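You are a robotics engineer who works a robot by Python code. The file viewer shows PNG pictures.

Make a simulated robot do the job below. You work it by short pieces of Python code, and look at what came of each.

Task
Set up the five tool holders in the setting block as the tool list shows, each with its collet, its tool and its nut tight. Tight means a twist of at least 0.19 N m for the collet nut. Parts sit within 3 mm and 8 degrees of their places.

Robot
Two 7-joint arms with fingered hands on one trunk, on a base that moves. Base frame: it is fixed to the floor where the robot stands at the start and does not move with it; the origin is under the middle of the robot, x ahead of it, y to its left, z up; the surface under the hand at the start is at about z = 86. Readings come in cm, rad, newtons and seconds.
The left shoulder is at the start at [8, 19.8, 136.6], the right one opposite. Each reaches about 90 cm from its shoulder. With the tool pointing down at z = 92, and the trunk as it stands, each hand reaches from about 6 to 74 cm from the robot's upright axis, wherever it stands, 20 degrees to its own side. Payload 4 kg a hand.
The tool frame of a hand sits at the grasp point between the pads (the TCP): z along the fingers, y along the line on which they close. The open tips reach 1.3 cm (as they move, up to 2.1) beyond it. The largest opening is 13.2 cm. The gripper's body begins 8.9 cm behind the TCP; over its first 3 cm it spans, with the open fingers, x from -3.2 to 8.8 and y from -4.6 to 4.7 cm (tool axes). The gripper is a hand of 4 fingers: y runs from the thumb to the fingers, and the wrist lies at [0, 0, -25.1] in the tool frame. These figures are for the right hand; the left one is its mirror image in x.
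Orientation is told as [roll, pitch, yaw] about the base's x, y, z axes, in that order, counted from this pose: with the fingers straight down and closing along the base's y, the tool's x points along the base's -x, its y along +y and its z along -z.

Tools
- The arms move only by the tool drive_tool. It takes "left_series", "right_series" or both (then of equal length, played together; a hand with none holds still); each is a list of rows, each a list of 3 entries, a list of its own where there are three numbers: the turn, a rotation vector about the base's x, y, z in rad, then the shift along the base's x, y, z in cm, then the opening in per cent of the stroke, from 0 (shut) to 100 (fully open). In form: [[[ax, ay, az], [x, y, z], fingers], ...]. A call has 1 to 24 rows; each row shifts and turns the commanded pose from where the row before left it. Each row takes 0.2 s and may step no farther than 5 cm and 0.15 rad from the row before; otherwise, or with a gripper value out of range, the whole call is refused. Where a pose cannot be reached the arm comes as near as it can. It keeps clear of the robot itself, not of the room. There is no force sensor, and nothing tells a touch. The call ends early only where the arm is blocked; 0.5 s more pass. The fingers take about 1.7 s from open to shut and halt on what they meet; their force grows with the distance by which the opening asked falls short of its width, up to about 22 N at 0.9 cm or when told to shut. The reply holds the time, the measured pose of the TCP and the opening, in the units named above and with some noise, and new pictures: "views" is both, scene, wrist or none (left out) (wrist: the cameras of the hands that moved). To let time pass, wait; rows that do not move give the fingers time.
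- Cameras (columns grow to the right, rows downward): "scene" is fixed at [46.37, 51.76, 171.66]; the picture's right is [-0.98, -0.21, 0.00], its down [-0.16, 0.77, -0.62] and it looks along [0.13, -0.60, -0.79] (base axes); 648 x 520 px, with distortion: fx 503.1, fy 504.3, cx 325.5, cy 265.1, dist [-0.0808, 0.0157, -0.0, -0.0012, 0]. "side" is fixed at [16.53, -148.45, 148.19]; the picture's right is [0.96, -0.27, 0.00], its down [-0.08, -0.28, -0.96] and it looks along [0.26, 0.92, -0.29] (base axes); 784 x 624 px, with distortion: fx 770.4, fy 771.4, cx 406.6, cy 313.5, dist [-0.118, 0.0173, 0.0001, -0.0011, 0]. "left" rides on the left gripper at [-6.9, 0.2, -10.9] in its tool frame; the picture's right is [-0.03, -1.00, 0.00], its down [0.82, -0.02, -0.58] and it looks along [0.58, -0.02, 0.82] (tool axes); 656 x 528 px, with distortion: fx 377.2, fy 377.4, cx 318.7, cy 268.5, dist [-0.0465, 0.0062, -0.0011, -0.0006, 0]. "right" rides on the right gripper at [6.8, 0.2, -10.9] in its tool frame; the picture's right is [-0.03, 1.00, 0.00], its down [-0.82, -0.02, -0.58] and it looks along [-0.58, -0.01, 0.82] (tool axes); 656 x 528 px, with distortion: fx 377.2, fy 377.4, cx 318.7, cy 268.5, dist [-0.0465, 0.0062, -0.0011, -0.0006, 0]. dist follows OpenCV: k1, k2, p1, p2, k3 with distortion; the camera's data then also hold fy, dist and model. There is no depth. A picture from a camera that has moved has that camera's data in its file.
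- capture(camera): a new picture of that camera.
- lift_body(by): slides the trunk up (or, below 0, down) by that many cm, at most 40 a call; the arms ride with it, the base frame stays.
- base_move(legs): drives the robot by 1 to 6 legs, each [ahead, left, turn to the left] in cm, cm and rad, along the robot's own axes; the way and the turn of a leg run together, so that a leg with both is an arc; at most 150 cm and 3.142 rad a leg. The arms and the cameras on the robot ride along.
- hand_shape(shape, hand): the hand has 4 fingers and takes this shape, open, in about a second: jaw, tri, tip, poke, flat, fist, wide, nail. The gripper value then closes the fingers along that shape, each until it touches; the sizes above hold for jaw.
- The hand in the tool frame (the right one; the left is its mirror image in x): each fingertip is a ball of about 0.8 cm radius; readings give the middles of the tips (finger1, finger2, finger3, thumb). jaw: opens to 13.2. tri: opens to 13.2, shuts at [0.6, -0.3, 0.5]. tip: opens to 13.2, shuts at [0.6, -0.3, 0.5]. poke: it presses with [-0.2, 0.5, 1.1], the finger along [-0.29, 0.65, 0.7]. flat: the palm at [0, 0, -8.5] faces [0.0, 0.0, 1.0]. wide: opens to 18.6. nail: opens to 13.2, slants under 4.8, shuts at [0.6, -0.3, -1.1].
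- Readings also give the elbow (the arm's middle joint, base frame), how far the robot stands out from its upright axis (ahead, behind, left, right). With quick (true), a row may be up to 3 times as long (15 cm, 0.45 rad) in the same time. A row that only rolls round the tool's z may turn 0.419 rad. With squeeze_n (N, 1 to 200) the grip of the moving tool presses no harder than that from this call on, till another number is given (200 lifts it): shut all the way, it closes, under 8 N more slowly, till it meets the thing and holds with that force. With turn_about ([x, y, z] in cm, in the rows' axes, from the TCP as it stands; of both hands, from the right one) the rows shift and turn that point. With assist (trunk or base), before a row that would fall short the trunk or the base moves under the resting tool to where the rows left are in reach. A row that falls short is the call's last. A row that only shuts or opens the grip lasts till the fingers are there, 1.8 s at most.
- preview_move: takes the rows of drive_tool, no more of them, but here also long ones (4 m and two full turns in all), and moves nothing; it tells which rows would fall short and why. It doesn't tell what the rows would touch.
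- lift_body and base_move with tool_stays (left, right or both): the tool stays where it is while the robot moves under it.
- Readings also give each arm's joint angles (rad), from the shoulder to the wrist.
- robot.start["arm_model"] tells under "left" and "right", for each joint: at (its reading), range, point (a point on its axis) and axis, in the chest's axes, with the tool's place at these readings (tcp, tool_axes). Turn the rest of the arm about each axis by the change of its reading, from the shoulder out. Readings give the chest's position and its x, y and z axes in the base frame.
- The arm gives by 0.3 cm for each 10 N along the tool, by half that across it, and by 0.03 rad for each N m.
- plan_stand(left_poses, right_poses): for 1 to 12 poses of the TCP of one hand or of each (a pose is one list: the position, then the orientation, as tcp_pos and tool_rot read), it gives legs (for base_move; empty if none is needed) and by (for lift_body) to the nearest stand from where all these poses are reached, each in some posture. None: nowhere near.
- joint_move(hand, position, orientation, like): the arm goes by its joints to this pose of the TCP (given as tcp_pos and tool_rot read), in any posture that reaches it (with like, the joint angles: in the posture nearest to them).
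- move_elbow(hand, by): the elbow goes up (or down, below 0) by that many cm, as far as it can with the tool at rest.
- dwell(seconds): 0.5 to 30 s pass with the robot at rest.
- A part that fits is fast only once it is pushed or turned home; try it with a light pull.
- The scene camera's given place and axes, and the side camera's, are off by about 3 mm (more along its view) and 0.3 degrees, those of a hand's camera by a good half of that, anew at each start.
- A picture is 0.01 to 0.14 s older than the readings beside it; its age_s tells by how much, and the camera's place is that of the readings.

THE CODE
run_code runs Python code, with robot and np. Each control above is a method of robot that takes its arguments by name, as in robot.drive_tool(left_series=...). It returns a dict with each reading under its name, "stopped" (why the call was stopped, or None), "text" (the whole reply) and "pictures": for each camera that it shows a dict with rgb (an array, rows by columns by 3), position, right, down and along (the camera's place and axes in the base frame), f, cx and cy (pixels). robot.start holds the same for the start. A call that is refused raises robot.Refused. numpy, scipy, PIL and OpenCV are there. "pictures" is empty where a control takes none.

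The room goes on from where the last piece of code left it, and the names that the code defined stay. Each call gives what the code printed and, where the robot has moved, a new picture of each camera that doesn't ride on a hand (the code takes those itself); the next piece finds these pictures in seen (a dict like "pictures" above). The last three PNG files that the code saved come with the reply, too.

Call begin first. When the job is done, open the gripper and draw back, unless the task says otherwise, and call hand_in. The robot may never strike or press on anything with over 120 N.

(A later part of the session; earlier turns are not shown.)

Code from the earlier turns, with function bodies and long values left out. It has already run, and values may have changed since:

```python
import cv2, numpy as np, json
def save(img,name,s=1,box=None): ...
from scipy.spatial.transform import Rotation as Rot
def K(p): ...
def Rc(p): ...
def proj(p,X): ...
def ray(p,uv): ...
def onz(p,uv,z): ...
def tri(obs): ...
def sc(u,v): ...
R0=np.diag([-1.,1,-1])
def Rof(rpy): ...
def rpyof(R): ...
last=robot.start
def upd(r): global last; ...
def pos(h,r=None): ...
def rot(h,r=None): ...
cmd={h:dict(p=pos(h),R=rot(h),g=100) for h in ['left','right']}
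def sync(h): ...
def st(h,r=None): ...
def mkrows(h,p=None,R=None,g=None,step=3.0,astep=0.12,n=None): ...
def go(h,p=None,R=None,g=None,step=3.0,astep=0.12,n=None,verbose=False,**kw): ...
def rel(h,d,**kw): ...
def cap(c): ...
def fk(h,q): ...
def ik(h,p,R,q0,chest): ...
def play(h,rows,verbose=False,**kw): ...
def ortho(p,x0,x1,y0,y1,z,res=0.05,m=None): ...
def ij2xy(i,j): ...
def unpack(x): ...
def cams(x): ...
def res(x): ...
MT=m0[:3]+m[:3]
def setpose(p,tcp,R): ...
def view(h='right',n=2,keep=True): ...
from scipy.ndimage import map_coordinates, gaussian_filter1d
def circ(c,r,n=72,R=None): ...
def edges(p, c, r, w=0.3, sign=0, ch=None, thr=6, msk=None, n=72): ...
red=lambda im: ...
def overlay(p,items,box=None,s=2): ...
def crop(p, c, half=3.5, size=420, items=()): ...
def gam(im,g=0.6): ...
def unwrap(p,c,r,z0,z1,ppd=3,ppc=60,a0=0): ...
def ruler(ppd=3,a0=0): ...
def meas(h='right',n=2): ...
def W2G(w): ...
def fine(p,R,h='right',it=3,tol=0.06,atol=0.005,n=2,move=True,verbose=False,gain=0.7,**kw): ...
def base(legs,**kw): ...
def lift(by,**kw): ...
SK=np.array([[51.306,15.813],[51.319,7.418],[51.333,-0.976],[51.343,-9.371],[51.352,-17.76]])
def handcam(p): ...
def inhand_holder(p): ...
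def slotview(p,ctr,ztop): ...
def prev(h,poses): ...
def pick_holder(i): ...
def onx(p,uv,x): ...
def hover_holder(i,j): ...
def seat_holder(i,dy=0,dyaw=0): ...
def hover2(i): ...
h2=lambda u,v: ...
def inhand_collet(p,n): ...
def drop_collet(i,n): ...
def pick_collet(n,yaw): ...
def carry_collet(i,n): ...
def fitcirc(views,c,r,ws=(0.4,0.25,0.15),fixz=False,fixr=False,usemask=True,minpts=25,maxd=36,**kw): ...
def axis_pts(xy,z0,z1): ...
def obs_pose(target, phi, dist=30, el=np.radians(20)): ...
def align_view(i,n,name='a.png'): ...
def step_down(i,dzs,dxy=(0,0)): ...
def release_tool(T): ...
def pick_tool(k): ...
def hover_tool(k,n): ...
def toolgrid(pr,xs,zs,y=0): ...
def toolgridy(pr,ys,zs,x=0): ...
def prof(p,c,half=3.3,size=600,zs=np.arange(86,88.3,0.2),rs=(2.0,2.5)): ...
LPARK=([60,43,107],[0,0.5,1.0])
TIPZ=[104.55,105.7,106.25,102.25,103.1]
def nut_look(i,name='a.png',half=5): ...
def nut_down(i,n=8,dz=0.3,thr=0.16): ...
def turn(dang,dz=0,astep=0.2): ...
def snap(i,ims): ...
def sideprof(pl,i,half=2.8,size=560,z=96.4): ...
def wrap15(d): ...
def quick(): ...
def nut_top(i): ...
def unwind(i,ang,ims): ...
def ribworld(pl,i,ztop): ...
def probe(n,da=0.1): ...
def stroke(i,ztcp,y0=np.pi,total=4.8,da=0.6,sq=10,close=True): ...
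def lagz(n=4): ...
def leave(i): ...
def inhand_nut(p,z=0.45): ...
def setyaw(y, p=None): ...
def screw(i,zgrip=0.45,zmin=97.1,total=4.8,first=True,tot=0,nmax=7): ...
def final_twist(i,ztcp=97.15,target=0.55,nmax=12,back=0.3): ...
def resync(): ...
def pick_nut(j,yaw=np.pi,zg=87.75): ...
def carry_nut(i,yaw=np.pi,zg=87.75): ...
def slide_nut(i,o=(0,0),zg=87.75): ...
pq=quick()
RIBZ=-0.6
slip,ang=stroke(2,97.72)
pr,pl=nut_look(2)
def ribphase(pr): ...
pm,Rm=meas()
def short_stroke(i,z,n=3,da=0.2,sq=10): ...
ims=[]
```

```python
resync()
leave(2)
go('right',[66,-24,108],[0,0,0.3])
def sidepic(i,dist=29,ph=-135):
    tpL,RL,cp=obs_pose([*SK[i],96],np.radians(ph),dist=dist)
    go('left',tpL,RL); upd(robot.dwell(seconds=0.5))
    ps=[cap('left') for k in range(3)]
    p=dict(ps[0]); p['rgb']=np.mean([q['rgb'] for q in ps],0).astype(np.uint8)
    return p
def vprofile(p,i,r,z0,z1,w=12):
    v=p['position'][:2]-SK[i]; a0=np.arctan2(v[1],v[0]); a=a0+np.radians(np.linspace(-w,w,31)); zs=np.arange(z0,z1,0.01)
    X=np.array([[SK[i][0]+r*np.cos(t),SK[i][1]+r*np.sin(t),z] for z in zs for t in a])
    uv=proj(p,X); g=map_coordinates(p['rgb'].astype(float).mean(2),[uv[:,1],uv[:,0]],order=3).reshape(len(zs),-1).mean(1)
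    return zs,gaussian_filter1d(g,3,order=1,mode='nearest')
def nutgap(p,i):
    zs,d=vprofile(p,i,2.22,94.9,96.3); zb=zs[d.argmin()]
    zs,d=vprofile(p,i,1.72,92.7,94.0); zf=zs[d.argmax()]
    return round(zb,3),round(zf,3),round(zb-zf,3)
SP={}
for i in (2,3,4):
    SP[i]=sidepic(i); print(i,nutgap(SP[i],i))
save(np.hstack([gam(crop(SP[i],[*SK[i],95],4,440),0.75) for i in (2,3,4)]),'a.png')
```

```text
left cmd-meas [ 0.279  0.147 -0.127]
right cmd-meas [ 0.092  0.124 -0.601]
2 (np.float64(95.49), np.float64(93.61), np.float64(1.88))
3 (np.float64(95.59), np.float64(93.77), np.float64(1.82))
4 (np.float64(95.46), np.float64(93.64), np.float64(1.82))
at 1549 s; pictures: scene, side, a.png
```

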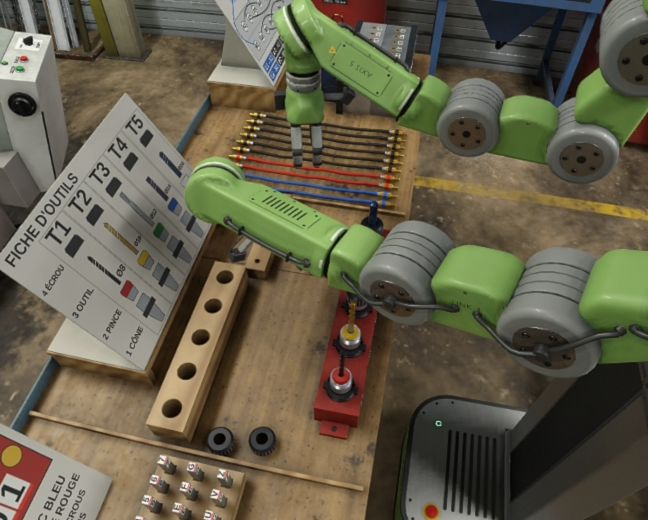

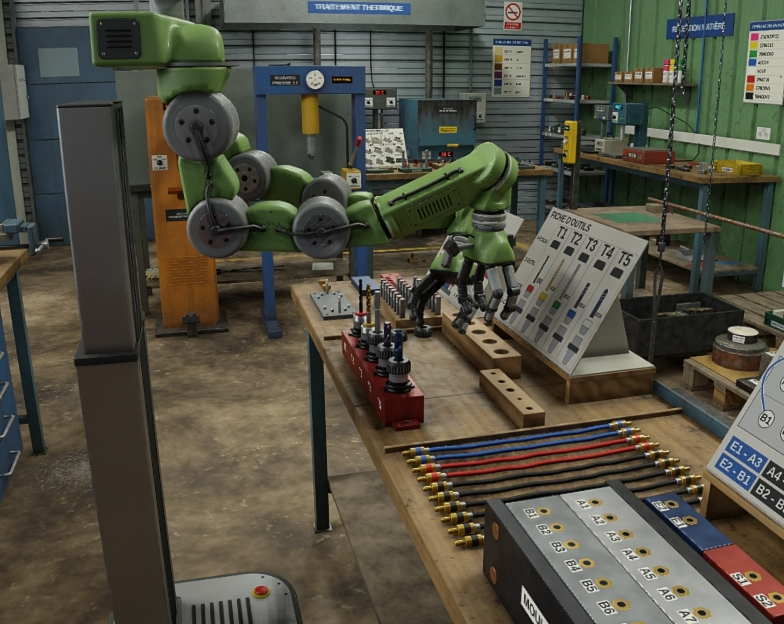

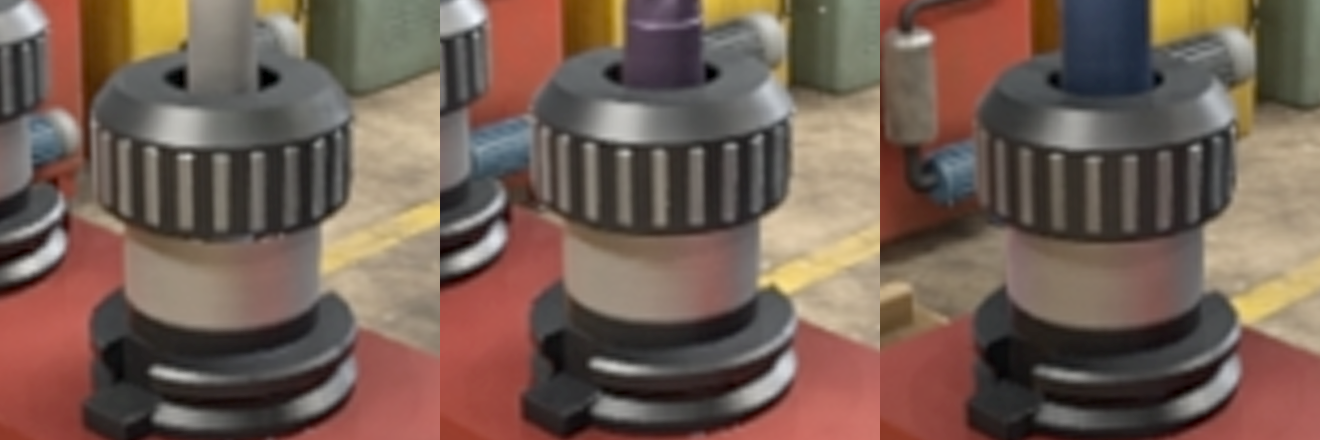

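```python
resync()
def tiltpose(i,yaw,zb=96.4,th=np.radians(15),back=0,up=0):
    # near finger pair on the nut's axis, hand leaning so that the tool passes between palm and camera
    R=Rot.from_euler('z',yaw).as_matrix()@Rot.from_euler('y',th).as_matrix()@R0
    B=np.array([*SK[i],zb])
    return B-R@np.array([1.8,0,0.5])+np.array([0,0,up]),R
for yaw in (0.35,0,-0.35):
    p_,R_=tiltpose(2,yaw); print(p_,rpyof(R_),'tip in hand',R_.T@(np.array([*SK[2],106.35])-p_),'cam',p_+R_@MT, ik('right',p_,R_,np.array(last['right_joint angles']),np.array(last['chest position'])))
    for j in (1,3): print('   neighbour tip in hand',R_.T@(np.array([*SK[j],TIPZ[j]])-p_),'nut',R_.T@(np.array([*SK[j],97.3])-p_))
```

```text
left cmd-meas [-0.136 -0.071 -0.14 ]
right cmd-meas [-0.073  0.031  0.097]
[53.088 -0.335 96.417] [0.    0.262 0.35 ] tip in hand [ 4.375 -0.    -9.111] cam [ 49.539  -1.45  108.748] (array([-0.41 , -0.124,  1.11 ,  0.778,  1.975,  2.74 ,  0.452]), np.float64(4.44142701964134e-06))
   neighbour tip in hand [ 1.44   7.89  -9.225] nut [-0.735  7.89  -1.111]
   neighbour tip in hand [ 6.086 -7.889 -4.408] nut [ 4.804 -7.889  0.373]
[53.201 -0.976 96.417] [0.    0.262 0.   ] tip in hand [ 4.375  0.    -9.111] cam [ 49.485  -0.806 108.748] (array([-0.345, -0.142,  1.09 ,  0.834,  2.05 ,  2.746,  0.759]), np.float64(4.540117123719149e-06))
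   neighbour tip in hand [ 4.221  8.394 -8.479] nut [ 2.046  8.394 -0.366]
   neighbour tip in hand [ 3.304 -8.395 -5.153] nut [ 2.023 -8.395 -0.372]
[53.088 -1.617 96.417] [-0.     0.262 -0.35 ] tip in hand [ 4.375  0.    -9.111] cam [ 49.655  -0.183 108.748] (array([-0.286, -0.175,  1.034,  0.965,  2.115,  2.757,  1.068]), np.float64(0.00013134538088175316))
   neighbour tip in hand [ 7.     7.88  -7.735] nut [4.826 7.88  0.379]
   neighbour tip in hand [ 0.524 -7.883 -5.898] nut [-0.757 -7.883 -1.117]
at 1551 s; pictures: scene, side
```

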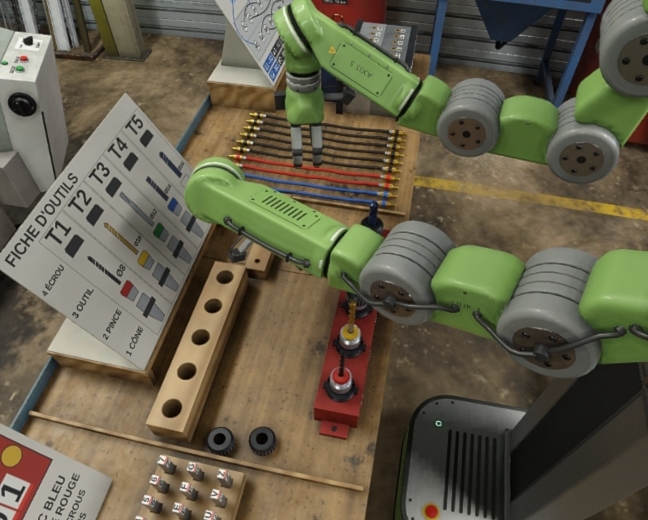

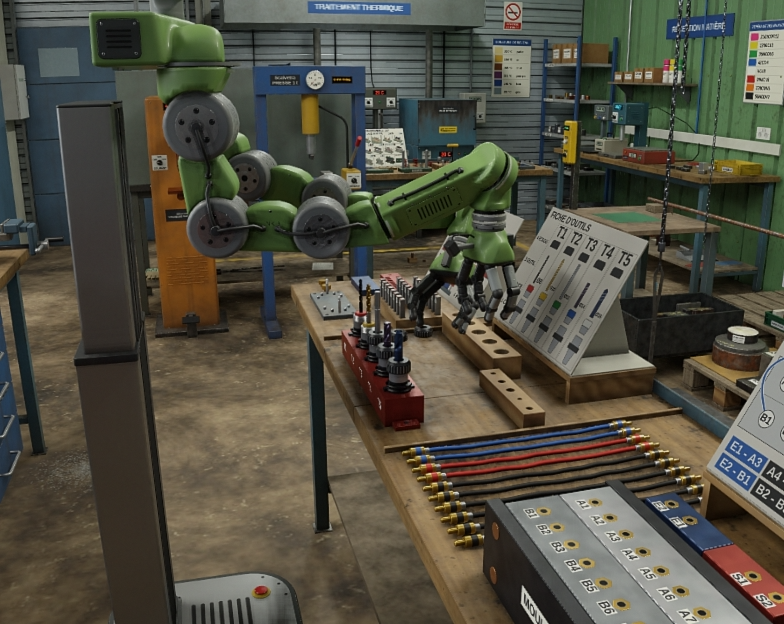

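```python
tpL,RL,cp=obs_pose([*SK[2],98],np.radians(-128),dist=35); go('left',tpL,RL)
p_,R_=tiltpose(2,0.0,up=12.3)
go('right',[62,-4,109],[0,0,0],g=W2G(5.2))
prev('right',[(p_,R_),(p_-[0,0,12.3],R_)])
go('right',p_+[5,0,0],R_,step=2)
go('right',p_,R_,step=1.5)
fine(p_,R_,move=False,it=1)
rel('right',[0,0,-8],step=1.2)
pr,pl=nut_look(2,'b.png',half=8)
fine(p_-[0,0,8],R_,move=False,it=1)
rel('right',[0,0,-4.3],step=0.8)
fine(p_-[0,0,12.3],R_,move=False,it=2)
pr=view(keep=False,n=1); pl=cap('left')
save(np.hstack([gam(cv2.resize(pr['rgb'],None,fx=1.2,fy=1.2),0.8)[:630],gam(crop(pl,[*SK[2],101],8,630),0.8)]),'a.png')
```

```text
right hand would fall short: row 1 (row 1: joint 3, 6 at its end (1 is at the shoulder); short by 2.0 cm and 0.052 rad; another posture of the arm reaches the last pose; with assist the robot looks for a place from which the rows are in reach)
right fingertips at the last pose, as now bent (base frame): [[51.2, 2.4, 96.5], [54.7, 2.4, 95.6], [54.7, -4.3, 95.6], [51.3, -4.4, 96.5]]
STOPPED/SHORT None
time_s: 1558.4
left_tcp_pos: [64.52, 15.44, 104.8]
left_tool_rot: [0.0, 0.607, 0.905]
left_grip_width: 7.92
left_shape: jaw
left_fingertips: [[-1.84, 4.87, 0.47], [1.83, 4.83, 0.46], [1.82, -4.76, 0.44], [-1.84, -4.85, 0.55]]
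left_joint angles: [0.056, 0.445, 0.852, 0.377, 2.409, 2.796, -1.808]
left_elbow: [42.48, 24.77, 126.31]
right_tcp_pos: [54.85, -0.94, 108.74]
right_tool_rot: [0.0, 0.258, 0.004]
right_grip_width: 5.21
right_shape: jaw
right_fingertips: [[1.82, 3.37, 0.53], [-1.89, 3.27, 0.47], [-1.81, -3.42, 0.51], [1.85, -3.39, 0.59]]
right_joint angles: [-0.335, -0.112, 1.66, 0.278, 1.922, 2.88, 0.623]
right_elbow: [31.94, -10.8, 128.77]
right hand out of reach, approached as far as the arm can: row 3 (row 3: joint 3, 6 at its end (1 is at the shoulder); short by 0.5 cm and 0.0 rad)
right joints allow a turn about the tool's z of: [2.269, -3.665]
trunk travel left (down, up): [-83.4, 0.6]
robot x, y, heading: [10.02, 4.2, 0.0]
stands out: [69.3, 27.5, 28.5, 28.4]
chest position: [10.33, 4.03, 142.45]
chest axes: [[1.0, -0.0019, -0.0028], [0.0019, 1.0, -0.0004], [0.0028, 0.0004, 1.0]]
Traceback (most recent call last):
  File "code98", line 7, in <module>
    go('right',p_,R_,step=1.5)
    ~~^^^^^^^^^^^^^^^^^^^^^^^^
  File "code3", line 38, in go
    return play(h,rows,verbose,**kw)
  File "code5", line 12, in play
    raise RuntimeError('move cut short')
RuntimeError: move cut short
at 1558 s; pictures: scene, side
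```

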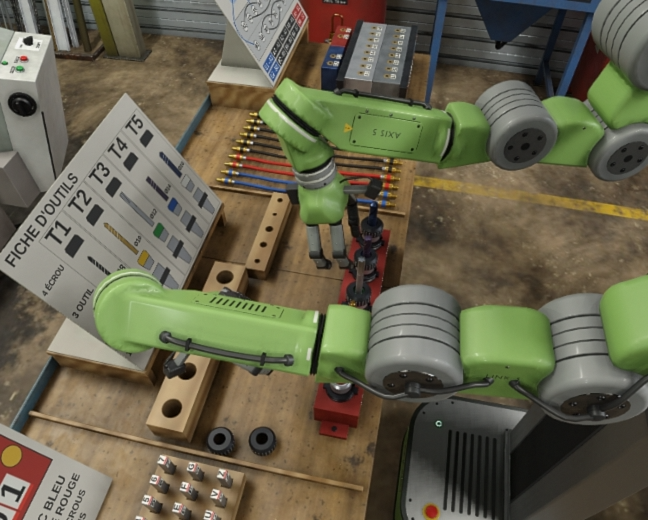

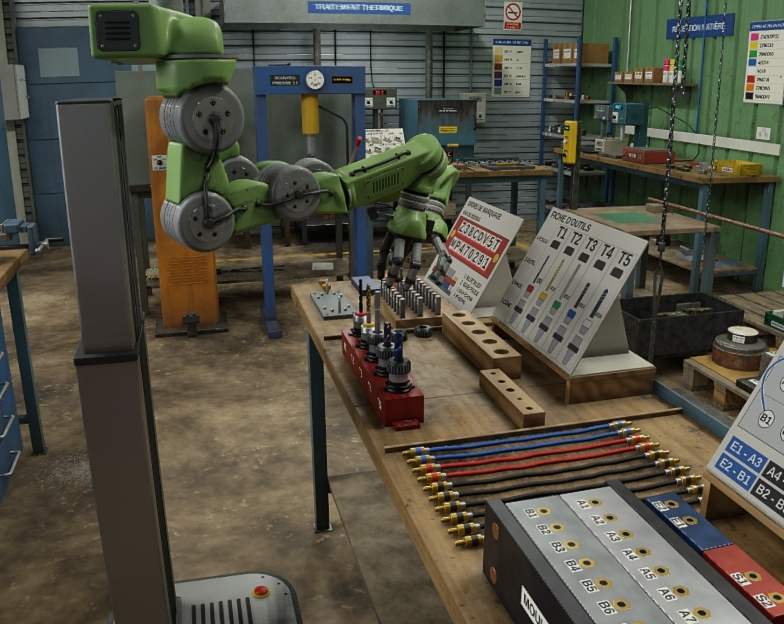

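```python
pf,R_=tiltpose(2,0.0)
r=prev('right',[([54.85,pf[1],102],R_),([pf[0],pf[1],100.5],R_),(pf,R_),tiltpose(2,0.25),tiltpose(2,-0.25)])
assert 'every row is in reach' in r['text']
go('right',[54.85,pf[1],102],R_,step=1.2)
go('right',[pf[0],pf[1],100.5],R_,step=0.8)
fine([pf[0],pf[1],100.5],R_,move=False,it=1)
rel('right',[0,0,pf[2]-100.5],step=0.8)
fine(pf,R_,move=False,it=2)
pr=view(keep=False,n=1); pl=cap('left')
save(np.hstack([gam(cv2.resize(pr['rgb'],None,fx=1.2,fy=1.2),0.8)[:630],gam(crop(pl,[*SK[2],101],8,630),0.8)]),'a.png')
```

```text
every row is in reach
right fingertips at the last pose, as now bent (base frame): [[52.2, 2.4, 96.4], [55.5, 1.4, 95.5], [53.8, -5.1, 95.4], [50.5, -4.2, 96.4]]
  fine 1 [-0.021 -0.024 -0.144] [ 0.002 -0.005 -0.001]
  fine 2 [ 0.068  0.118 -0.01 ] [ 0.002  0.002 -0.002]
at 1570 s; pictures: scene, side, a.png
```

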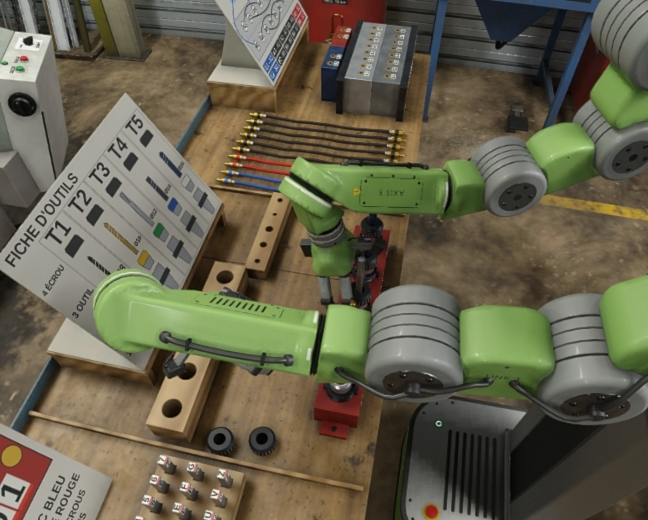

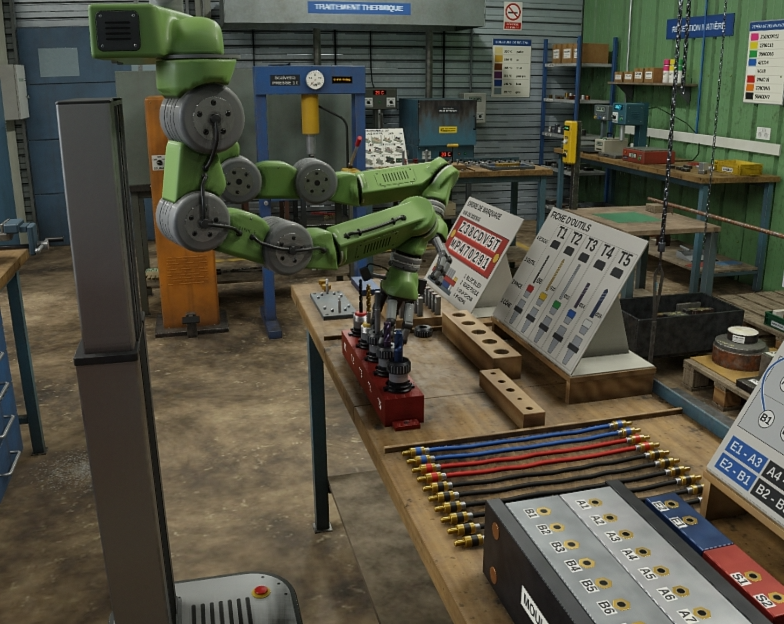

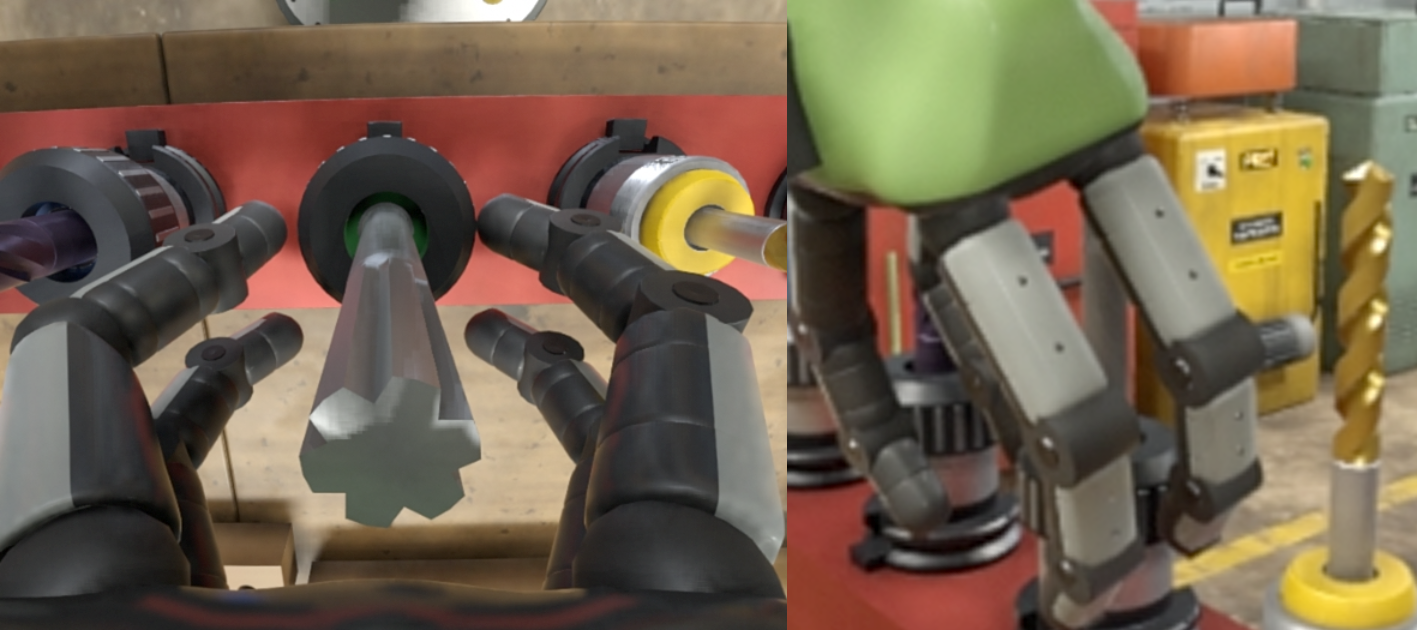

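```python
def turn_ax(dang,n=None):
    # turn about the vertical through the near pair's pinch point
    n=n or int(np.ceil(abs(dang)/0.1)); rows=[]
    p=cmd['right']['p'].copy(); R=cmd['right']['R'].copy(); B=p+R@np.array([1.8,0,0.5])
    for k in range(n):
        D=Rot.from_euler('z',dang/n).as_matrix(); p2=B+D@(p-B); rows.append([[0,0,dang/n],(p2-p).tolist(),cmd['right']['g']]); p=p2
    return play('right',rows)
def rib_tilt(i):
    q=dict(cap('right')); setpose(q,*tiltpose(i,0.0)); a=np.radians(np.arange(152,208,0.25)); best=None
    for r in (2.16,2.2,2.24,2.28,2.32,2.36):
        X=np.array([[SK[i][0]+r*np.cos(t),SK[i][1]+r*np.sin(t),z] for z in np.arange(96.6,97.05,0.1) for t in a])
        uv=proj(q,X); g=map_coordinates(q['rgb'].astype(float)[...,2],[uv[:,1],uv[:,0]],order=1).reshape(5,-1).mean(0)
        g=g-gaussian_filter1d(g,30,mode='nearest'); w=np.hanning(len(a)); c=np.sum(g*w*np.exp(1j*24*a))/w.sum()
        if best is None or abs(c)>abs(best): best=c
    return np.degrees(np.angle(best))/24,abs(best),q
turn_ax(0.33); turn_ax(-0.04); l0=lagz(3); a=rib_tilt(2); turn_ax(-0.04); l1=lagz(3); b=rib_tilt(2); print('zero',l0,l1,a[:2],b[:2]); l0=(l0+l1)/2
go('right',g=0,squeeze_n=200); print(last['right_fingertips'],pos('right'))
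ph,amp,q=rib_tilt(2); ims=[overlay(q,[],(230,90,410,270),1.8)]
for k in range(7):
    turn_ax(-0.06); l=lagz(3); p2,amp,q=rib_tilt(2); d=wrap15(p2-ph); ph=p2; tq=(l-l0)/0.03
    print(k,'slip %.1f of 3.4 (amp %.1f)'%(d,amp),'%.2f Nm'%tq,pos('right'),np.array(last['right_fingertips'])[[0,3]].ravel())
    ims.append(overlay(q,[],(230,90,410,270),1.8))
    if tq>1.0: break
while len(ims)<8: ims.append(ims[0]*0)
save(gam(np.vstack([np.hstack(ims[:4]),np.hstack(ims[4:])]),0.8),'a.png')
```

```text
zero 0.004634233174927794 -0.004142037078351678 (np.float64(-6.293887212352996), np.float64(11.895114499070718)) (np.float64(-3.3245193742284584), np.float64(11.769159007826913))
[[1.81, 3.05, 0.55], [-1.78, 2.28, 0.46], [-1.79, -2.1, 0.51], [1.77, -3.05, 0.51]] [53.08 -0.53 96.48]
0 slip 2.9 of 3.4 (amp 14.5) 0.13 Nm [53.1  -0.76 96.41] [ 1.88  2.83  0.53  1.79 -2.74  0.43]
1 slip 2.3 of 3.4 (amp 17.6) 0.44 Nm [53.08 -0.76 96.35] [ 1.88  2.83  0.53  1.79 -2.74  0.43]
2 slip -1.7 of 3.4 (amp 0.7) 0.25 Nm [53.   -0.89 96.36] [ 1.88  2.83  0.53  1.79 -2.74  0.43]
3 slip 2.0 of 3.4 (amp 1.2) 0.43 Nm [52.79 -0.92 96.34] [ 1.88  2.83  0.53  1.81 -2.56  0.38]
4 slip 4.1 of 3.4 (amp 0.9) 0.49 Nm [52.92 -1.01 96.32] [ 1.88  2.83  0.53  1.81 -2.56  0.38]
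5 slip 0.7 of 3.4 (amp 0.8) 0.29 Nm [52.94 -1.14 96.37] [ 1.88  2.83  0.53  1.81 -2.56  0.38]
6 slip -4.1 of 3.4 (amp 1.9) 0.41 Nm [53.01 -1.38 96.37] [ 1.88  2.83  0.53  1.81 -2.56  0.38]
at 1592 s; pictures: scene, side, a.png
```

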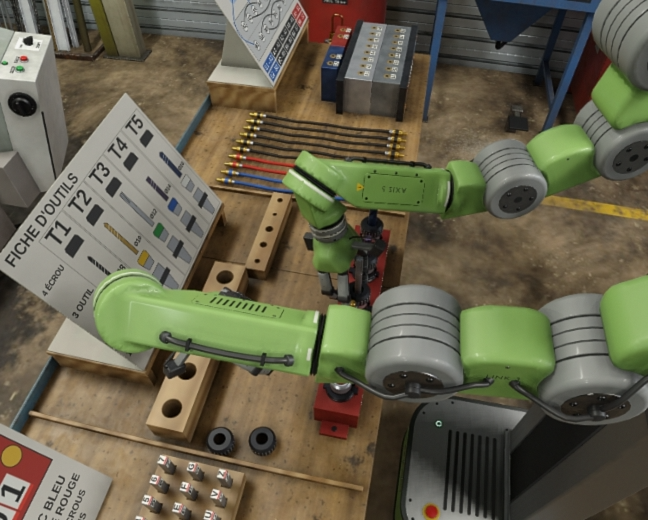

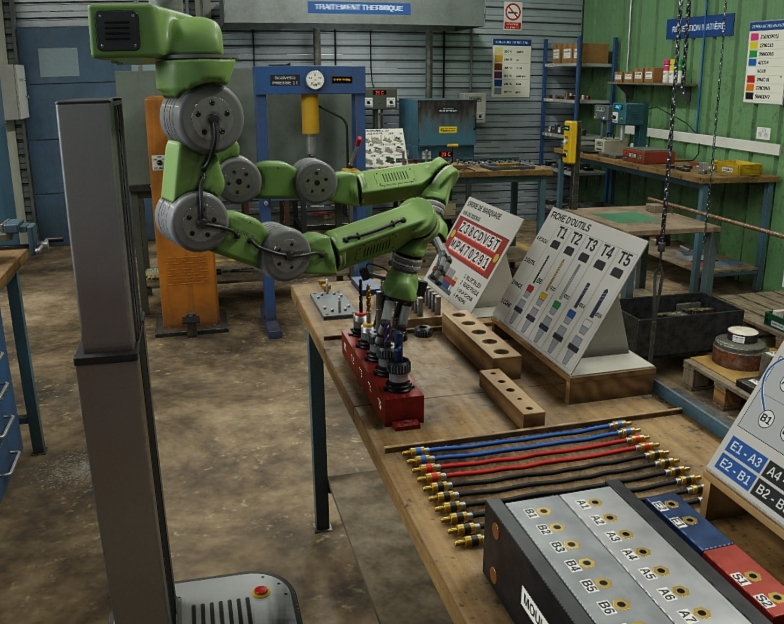

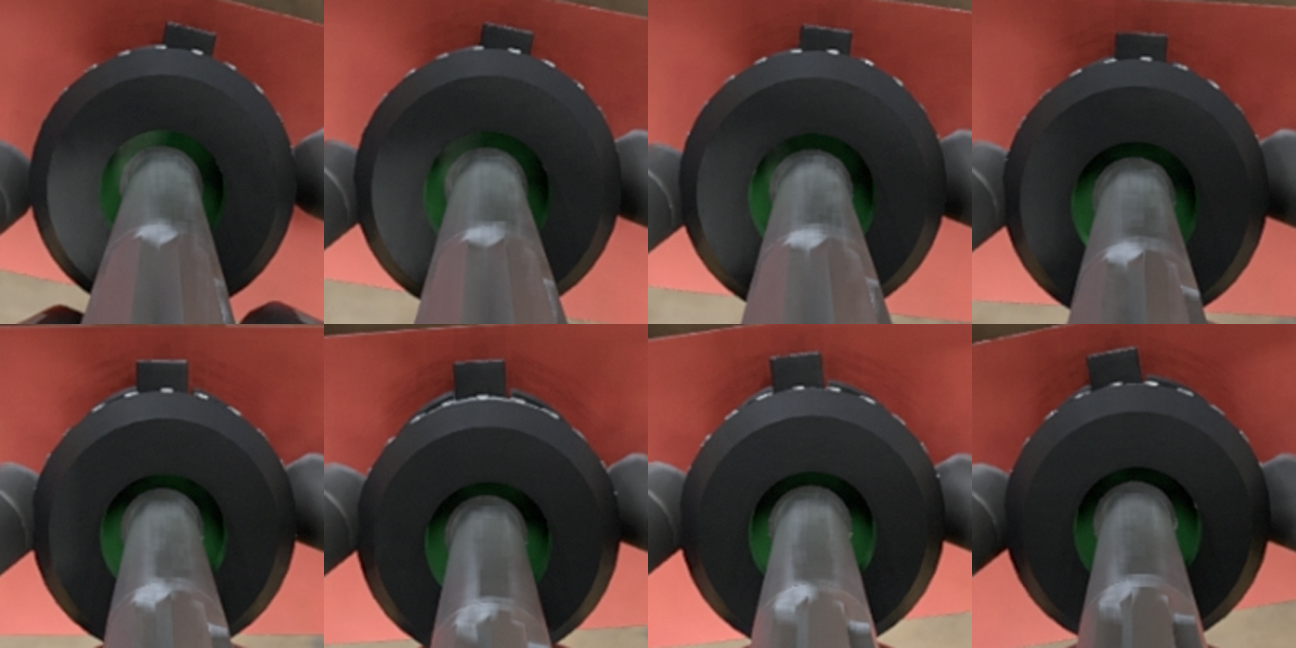

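```python
import inspect
go('right',g=W2G(5.2))
turn_ax(0.17)
resync()
print(cmd['right'])
p_=cmd['right']['p']
go('right',[p_[0],p_[1],100.5],step=1.0)
pr,pl=nut_look(2,'a.png',half=7)
```

```text
left cmd-meas [-0.079 -0.007  0.072]
right cmd-meas [-0.002  0.028 -0.093]
{'p': array([53.152, -1.103, 96.482]), 'R': array([[-0.966,  0.004, -0.26 ],
       [ 0.002,  1.   ,  0.007],
       [ 0.26 ,  0.006, -0.966]]), 'g': 39.3939393939394}
cmd [ 53.152  -1.103 100.5  ] tcp [ 53.184  -1.063 100.406] [ 0.005  0.263 -0.002] 5.28
at 1599 s; pictures: scene, side, a.png
```

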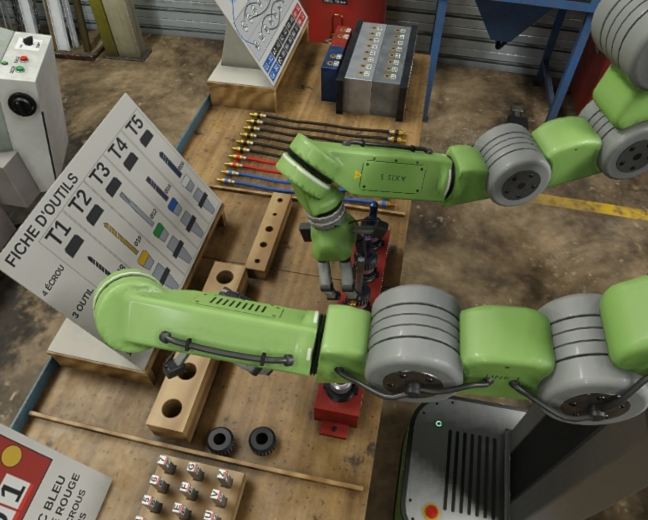

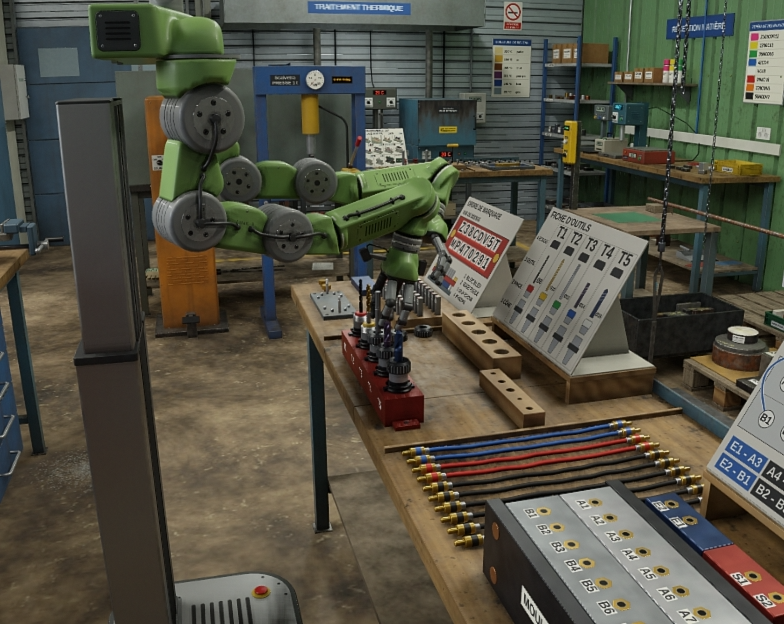

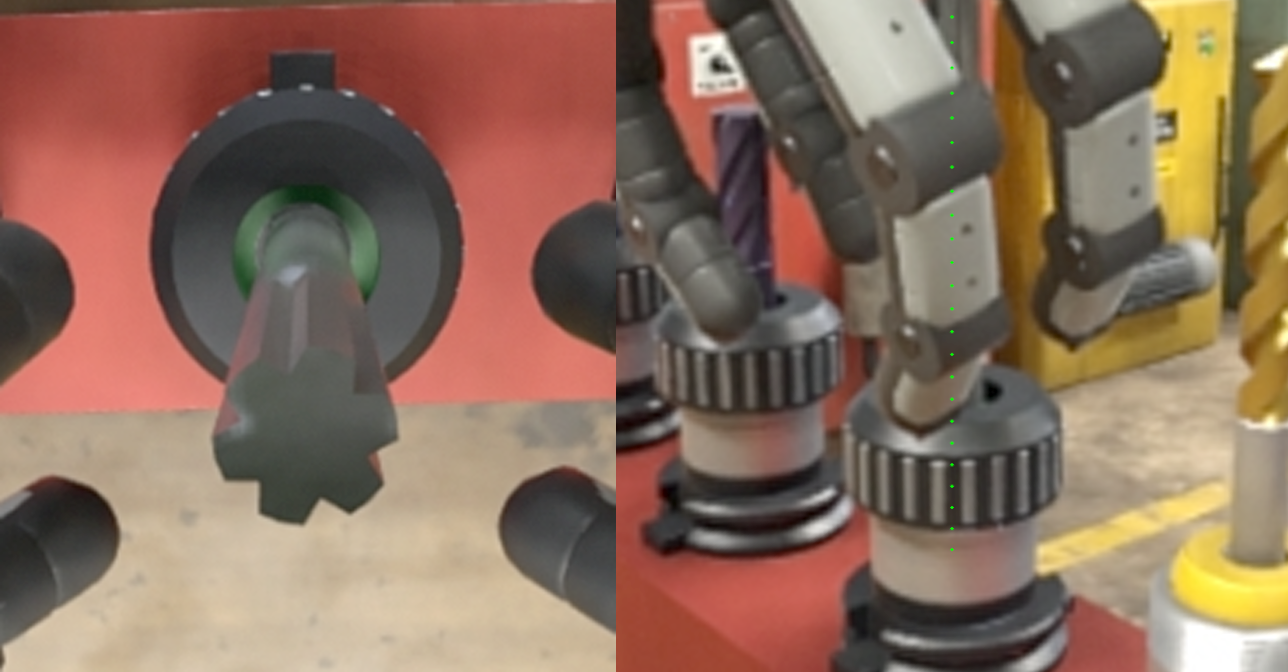

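```python
go('right',[54.85,-0.976,102],step=1.0)
go('right',[55.3,-0.976,108.5],step=1.5)
go('right',[62,-0.976,108.0],step=2)
go('right',[63,-8,107.0],[0,0,0],step=2)
p=sidepic(2); print(nutgap(p,2))
save(gam(crop(p,[*SK[2],96],9,800,[]),0.8),'a.png')
print(last['right_joint_angles'] if 'right_joint_angles' in last else last.keys())
```

```text
(np.float64(95.57), np.float64(93.68), np.float64(1.89))
dict_keys(['stopped', 'text', 'time_s', 'left_tcp_pos', 'left_tool_rot', 'left_grip_width', 'left_shape', 'left_fingertips', 'left_joint angles', 'left_elbow', 'right_tcp_pos', 'right_tool_rot', 'right_grip_width', 'right_shape', 'right_fingertips', 'right_joint angles', 'right_elbow', 'trunk travel left (down, up)', 'robot x, y, heading', 'stands out', 'chest position', 'chest axes', 'pictures'])
at 1606 s; pictures: scene, side, a.png
```

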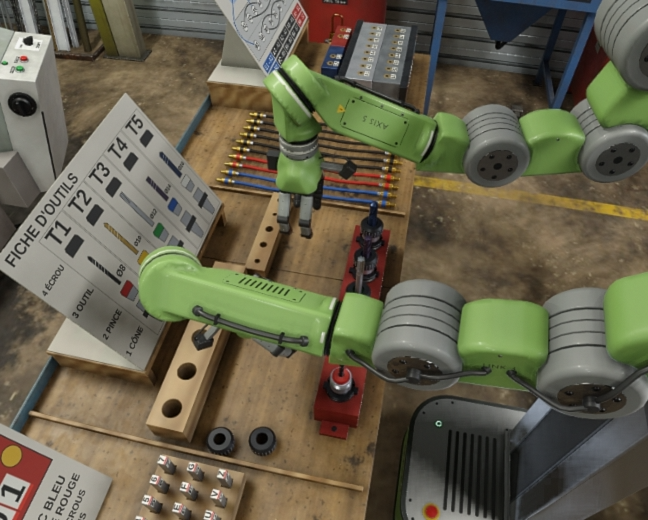

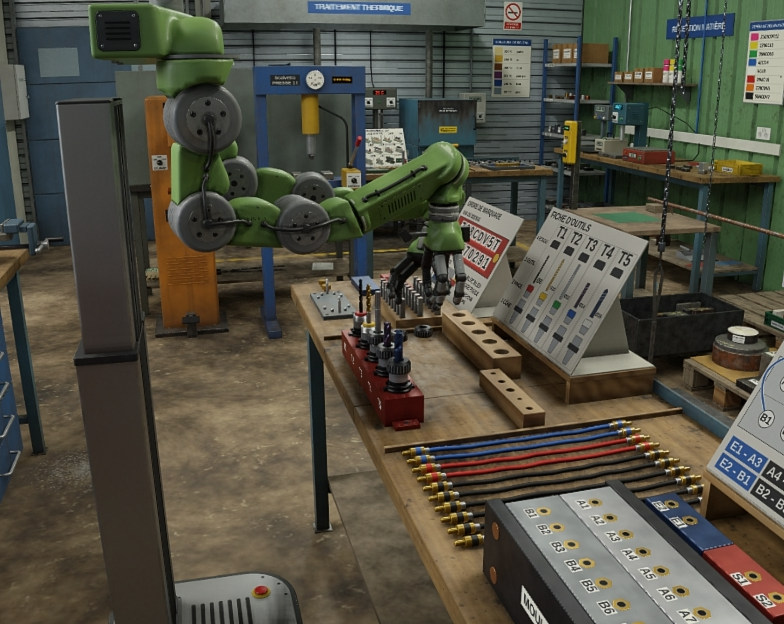

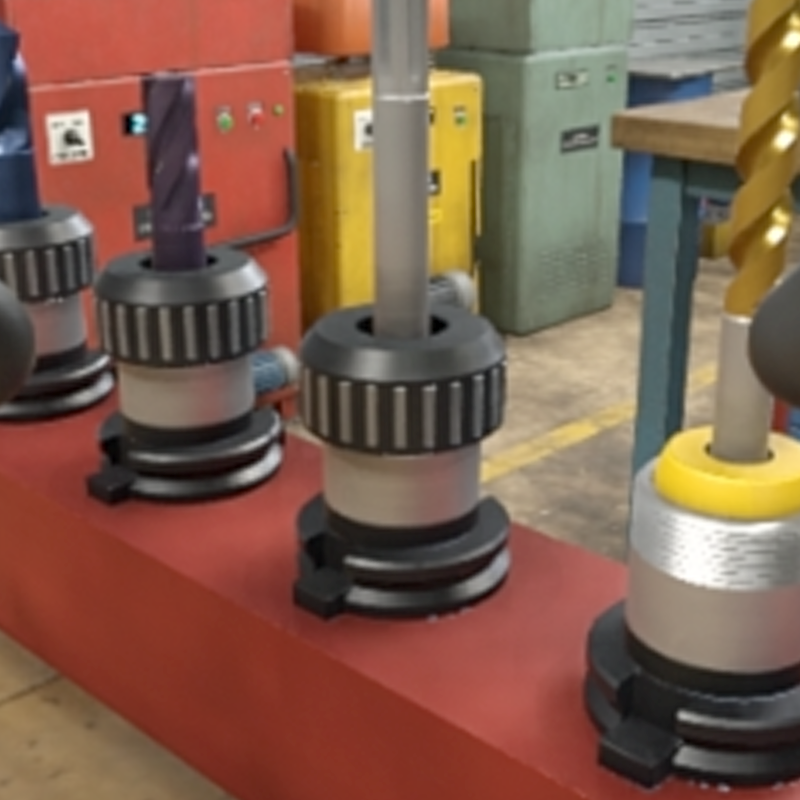

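```python
go('left',[62,25,108],None)
go('left',*LPARK)
base([[0.5,9.3,0]])
go('right',[62,10,106],[0,0,0])
setyaw(np.pi,[62,10,106])
print(last['right_joint angles'])
go('right',[62.7,24,101],[0,0,np.pi],g=W2G(4.5))
p=view()
print(last['right_joint angles'])
save(cv2.resize(p['rgb'],None,fx=2,fy=2,interpolation=cv2.INTER_CUBIC),'a.png')
```

```text
STOPPED/SHORT None
time_s: 1608.2
left_tcp_pos: [62.24, 22.37, 106.58]
left_tool_rot: [-0.009, 0.596, 0.783]
left_grip_width: 7.92
left_shape: jaw
left_fingertips: [[-1.84, 4.87, 0.47], [1.83, 4.83, 0.46], [1.82, -4.76, 0.44], [-1.84, -4.85, 0.55]]
left_joint angles: [0.166, 0.424, 1.138, 0.031, 2.246, 2.848, -2.131]
left_elbow: [41.61, 27.57, 130.63]
left hand out of reach, approached as far as the arm can: row 6 (row 6: joint 4, 6 at its end (1 is at the shoulder); short by 3.0 cm and 0.0 rad)
right_tcp_pos: [62.95, -8.08, 106.93]
right_tool_rot: [0.0, -0.001, -0.004]
right_grip_width: 5.3
right_shape: jaw
right_fingertips: [[1.87, 3.49, 0.51], [-1.75, 3.4, 0.53], [-1.84, -3.35, 0.52], [1.78, -3.54, 0.46]]
right_joint angles: [-0.175, -0.065, 1.29, 0.756, 2.072, 2.606, 0.677]
right_elbow: [33.49, -12.7, 123.57]
left joints allow a turn about the tool's z of: [0.873, -5.061]
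trunk travel left (down, up): [-83.4, 0.6]
robot x, y, heading: [10.03, 4.2, 0.0]
stands out: [67.4, 27.5, 34.4, 27.6]
chest position: [10.37, 3.92, 142.4]
chest axes: [[1.0, -0.0019, -0.0029], [0.0019, 1.0, -0.0005], [0.0029, 0.0005, 1.0]]
Traceback (most recent call last):
  File "code104", line 1, in <module>
    go('left',[62,25,108],None)
    ~~^^^^^^^^^^^^^^^^^^^^^^^^^
  File "code3", line 38, in go
    return play(h,rows,verbose,**kw)
  File "code5", line 12, in play
    raise RuntimeError('move cut short')
RuntimeError: move cut short
at 1608 s; pictures: scene, side
```

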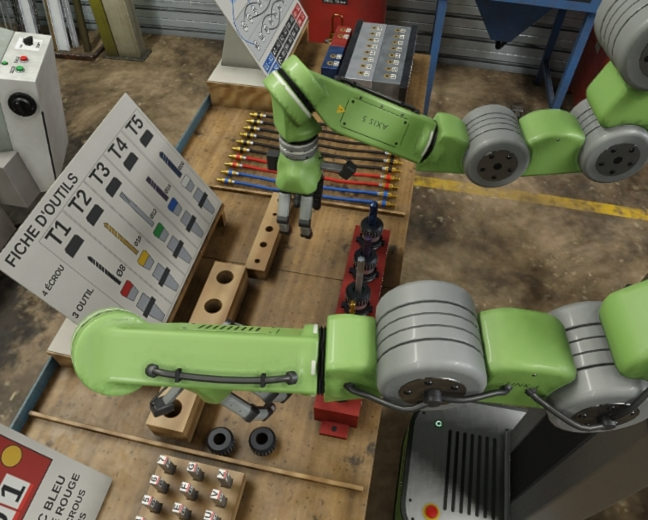

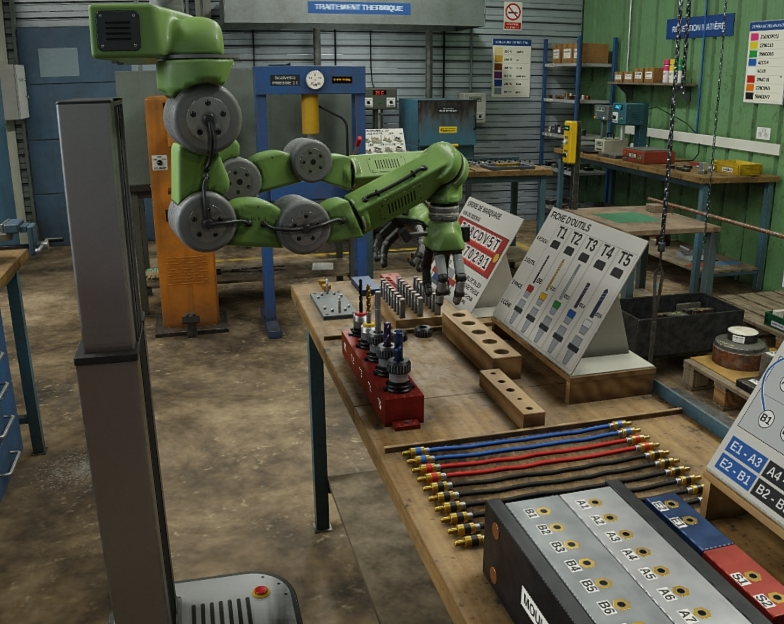

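```python
go('left',[62,25,106],[0,0.35,0.9])
go('left',[58,43,107],[0,0.3,1.0])
base([[0.5,9.3,0]])
go('right',[62,10,106],[0,0,0])
setyaw(np.pi,[62,10,106])
print(last['right_joint angles'])
go('right',[62.7,24,101],[0,0,np.pi],g=W2G(4.5))
p=view()
print(last['right_joint angles'])
save(cv2.resize(p['rgb'],None,fx=2,fy=2,interpolation=cv2.INTER_CUBIC),'a.png')
```

```text
base [10.74, 13.13, -0.0] [10.88, 13.37, 142.45] [63.64, 1.37, 107.0]
[-0.367, -0.073, 1.569, 0.325, 2.304, 2.297, -2.047]
[-0.609, 0.337, 1.042, 0.347, 2.402, 2.142, -1.703]
at 1623 s; pictures: scene, side, a.png
```

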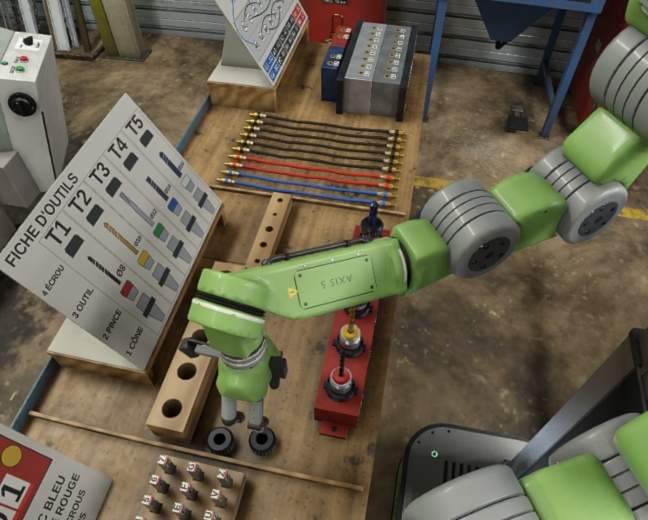

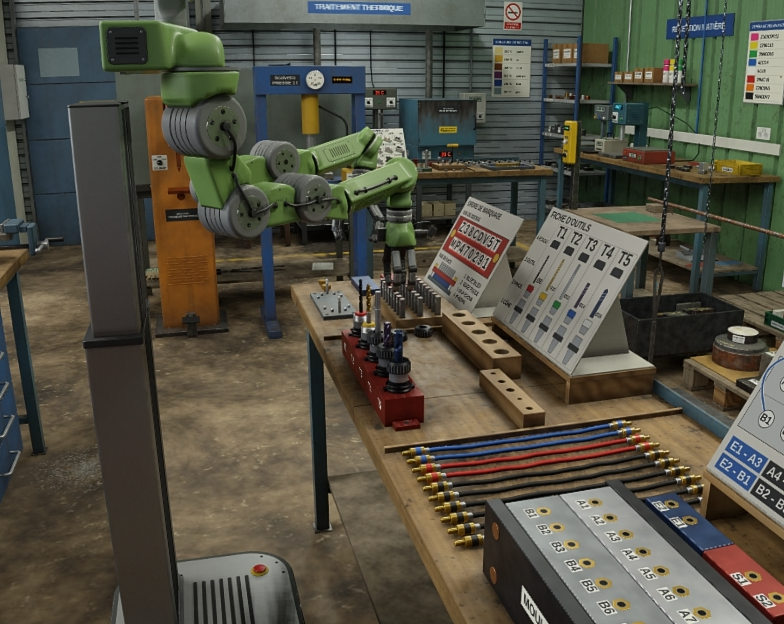

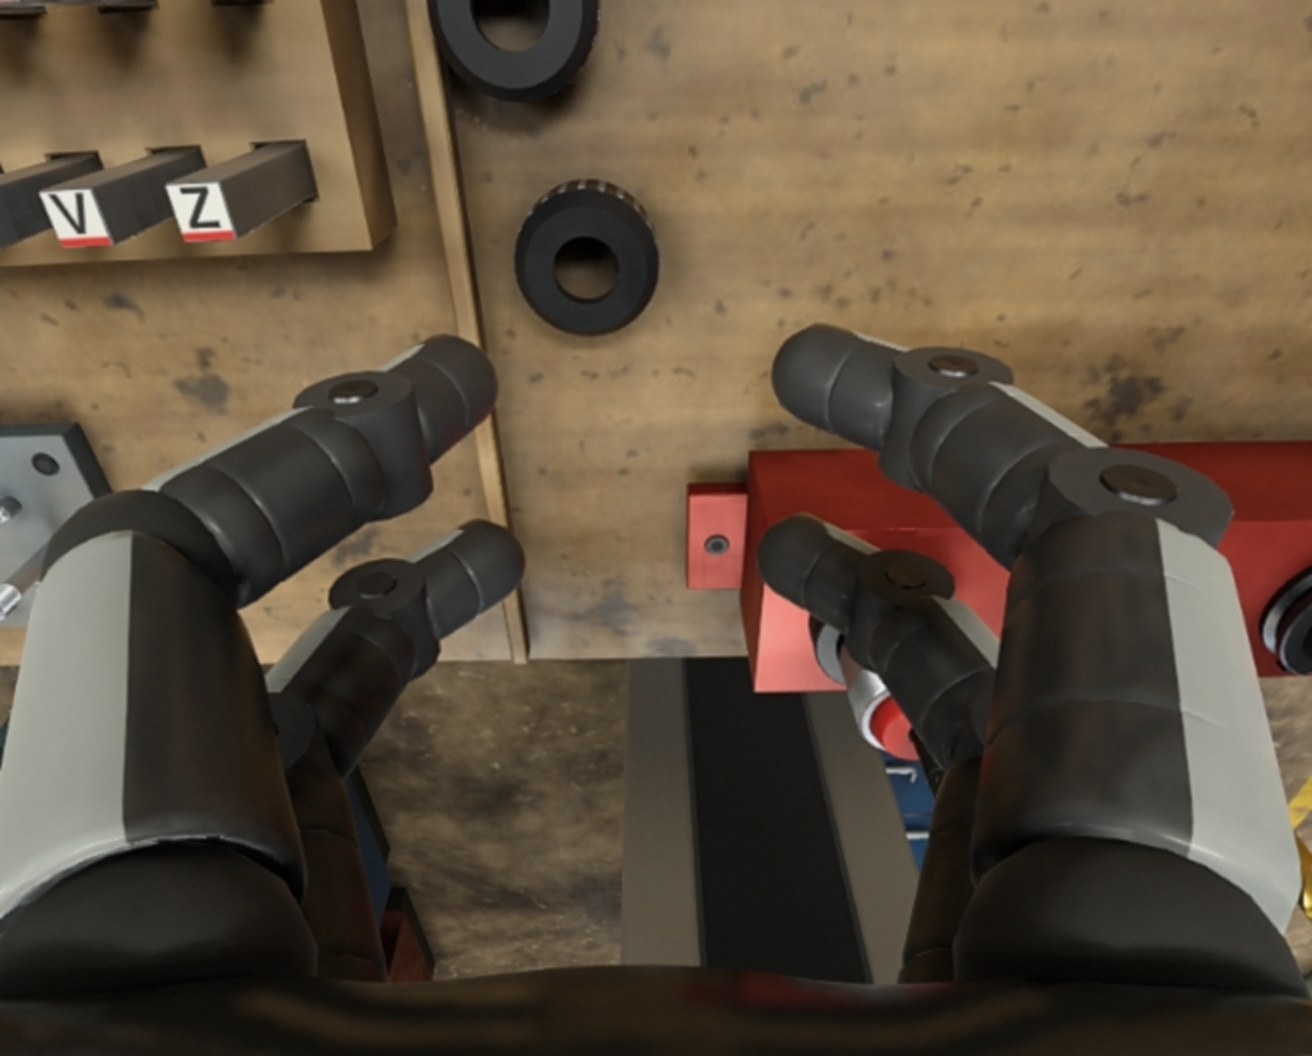

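```python
pA=p
def h2_(u,v): return ((u+0.5)/2-0.5,(v+0.5)/2-0.5)
for name,uv,z in [('strip foot',(449,100),86),('strip foot',(478,330),86),('strip top near',(440,100),86.6),('strip top near',(472,330),86.6),('strip top far',(418,100),86.6),('strip top far',(456,330),86.6),('rack foot',(396,226),86),('rack top',(372,250),88),('Z hole',(305,142),88),('Z top',(236,236),93)]:
    print(name,onz(pA,h2_(*uv),z))
go('right',[65.5,25,101],[0,0,np.pi-0.6])
pB=view()
print(last['right_joint angles'])
save(cv2.resize(pB['rgb'],None,fx=2,fy=2,interpolation=cv2.INTER_CUBIC),'a.png')
```

```text
strip foot [67.397 29.748 86.   ]
strip foot [60.185 29.88  86.   ]
strip top near [67.454 29.883 86.6  ]
strip top near [60.405 29.952 86.6  ]
strip top far [67.478 30.537 86.6  ]
strip top far [60.422 30.509 86.6  ]
rack foot [63.797 32.092 86.   ]
rack top [63.55 32.36 88.  ]
Z hole [66.646 33.65  88.   ]
Z top [65.238 33.896 93.   ]
[-0.593, 0.524, 0.794, 0.4, 2.414, 2.122, -1.114]
at 1626 s; pictures: scene, side, a.png
```

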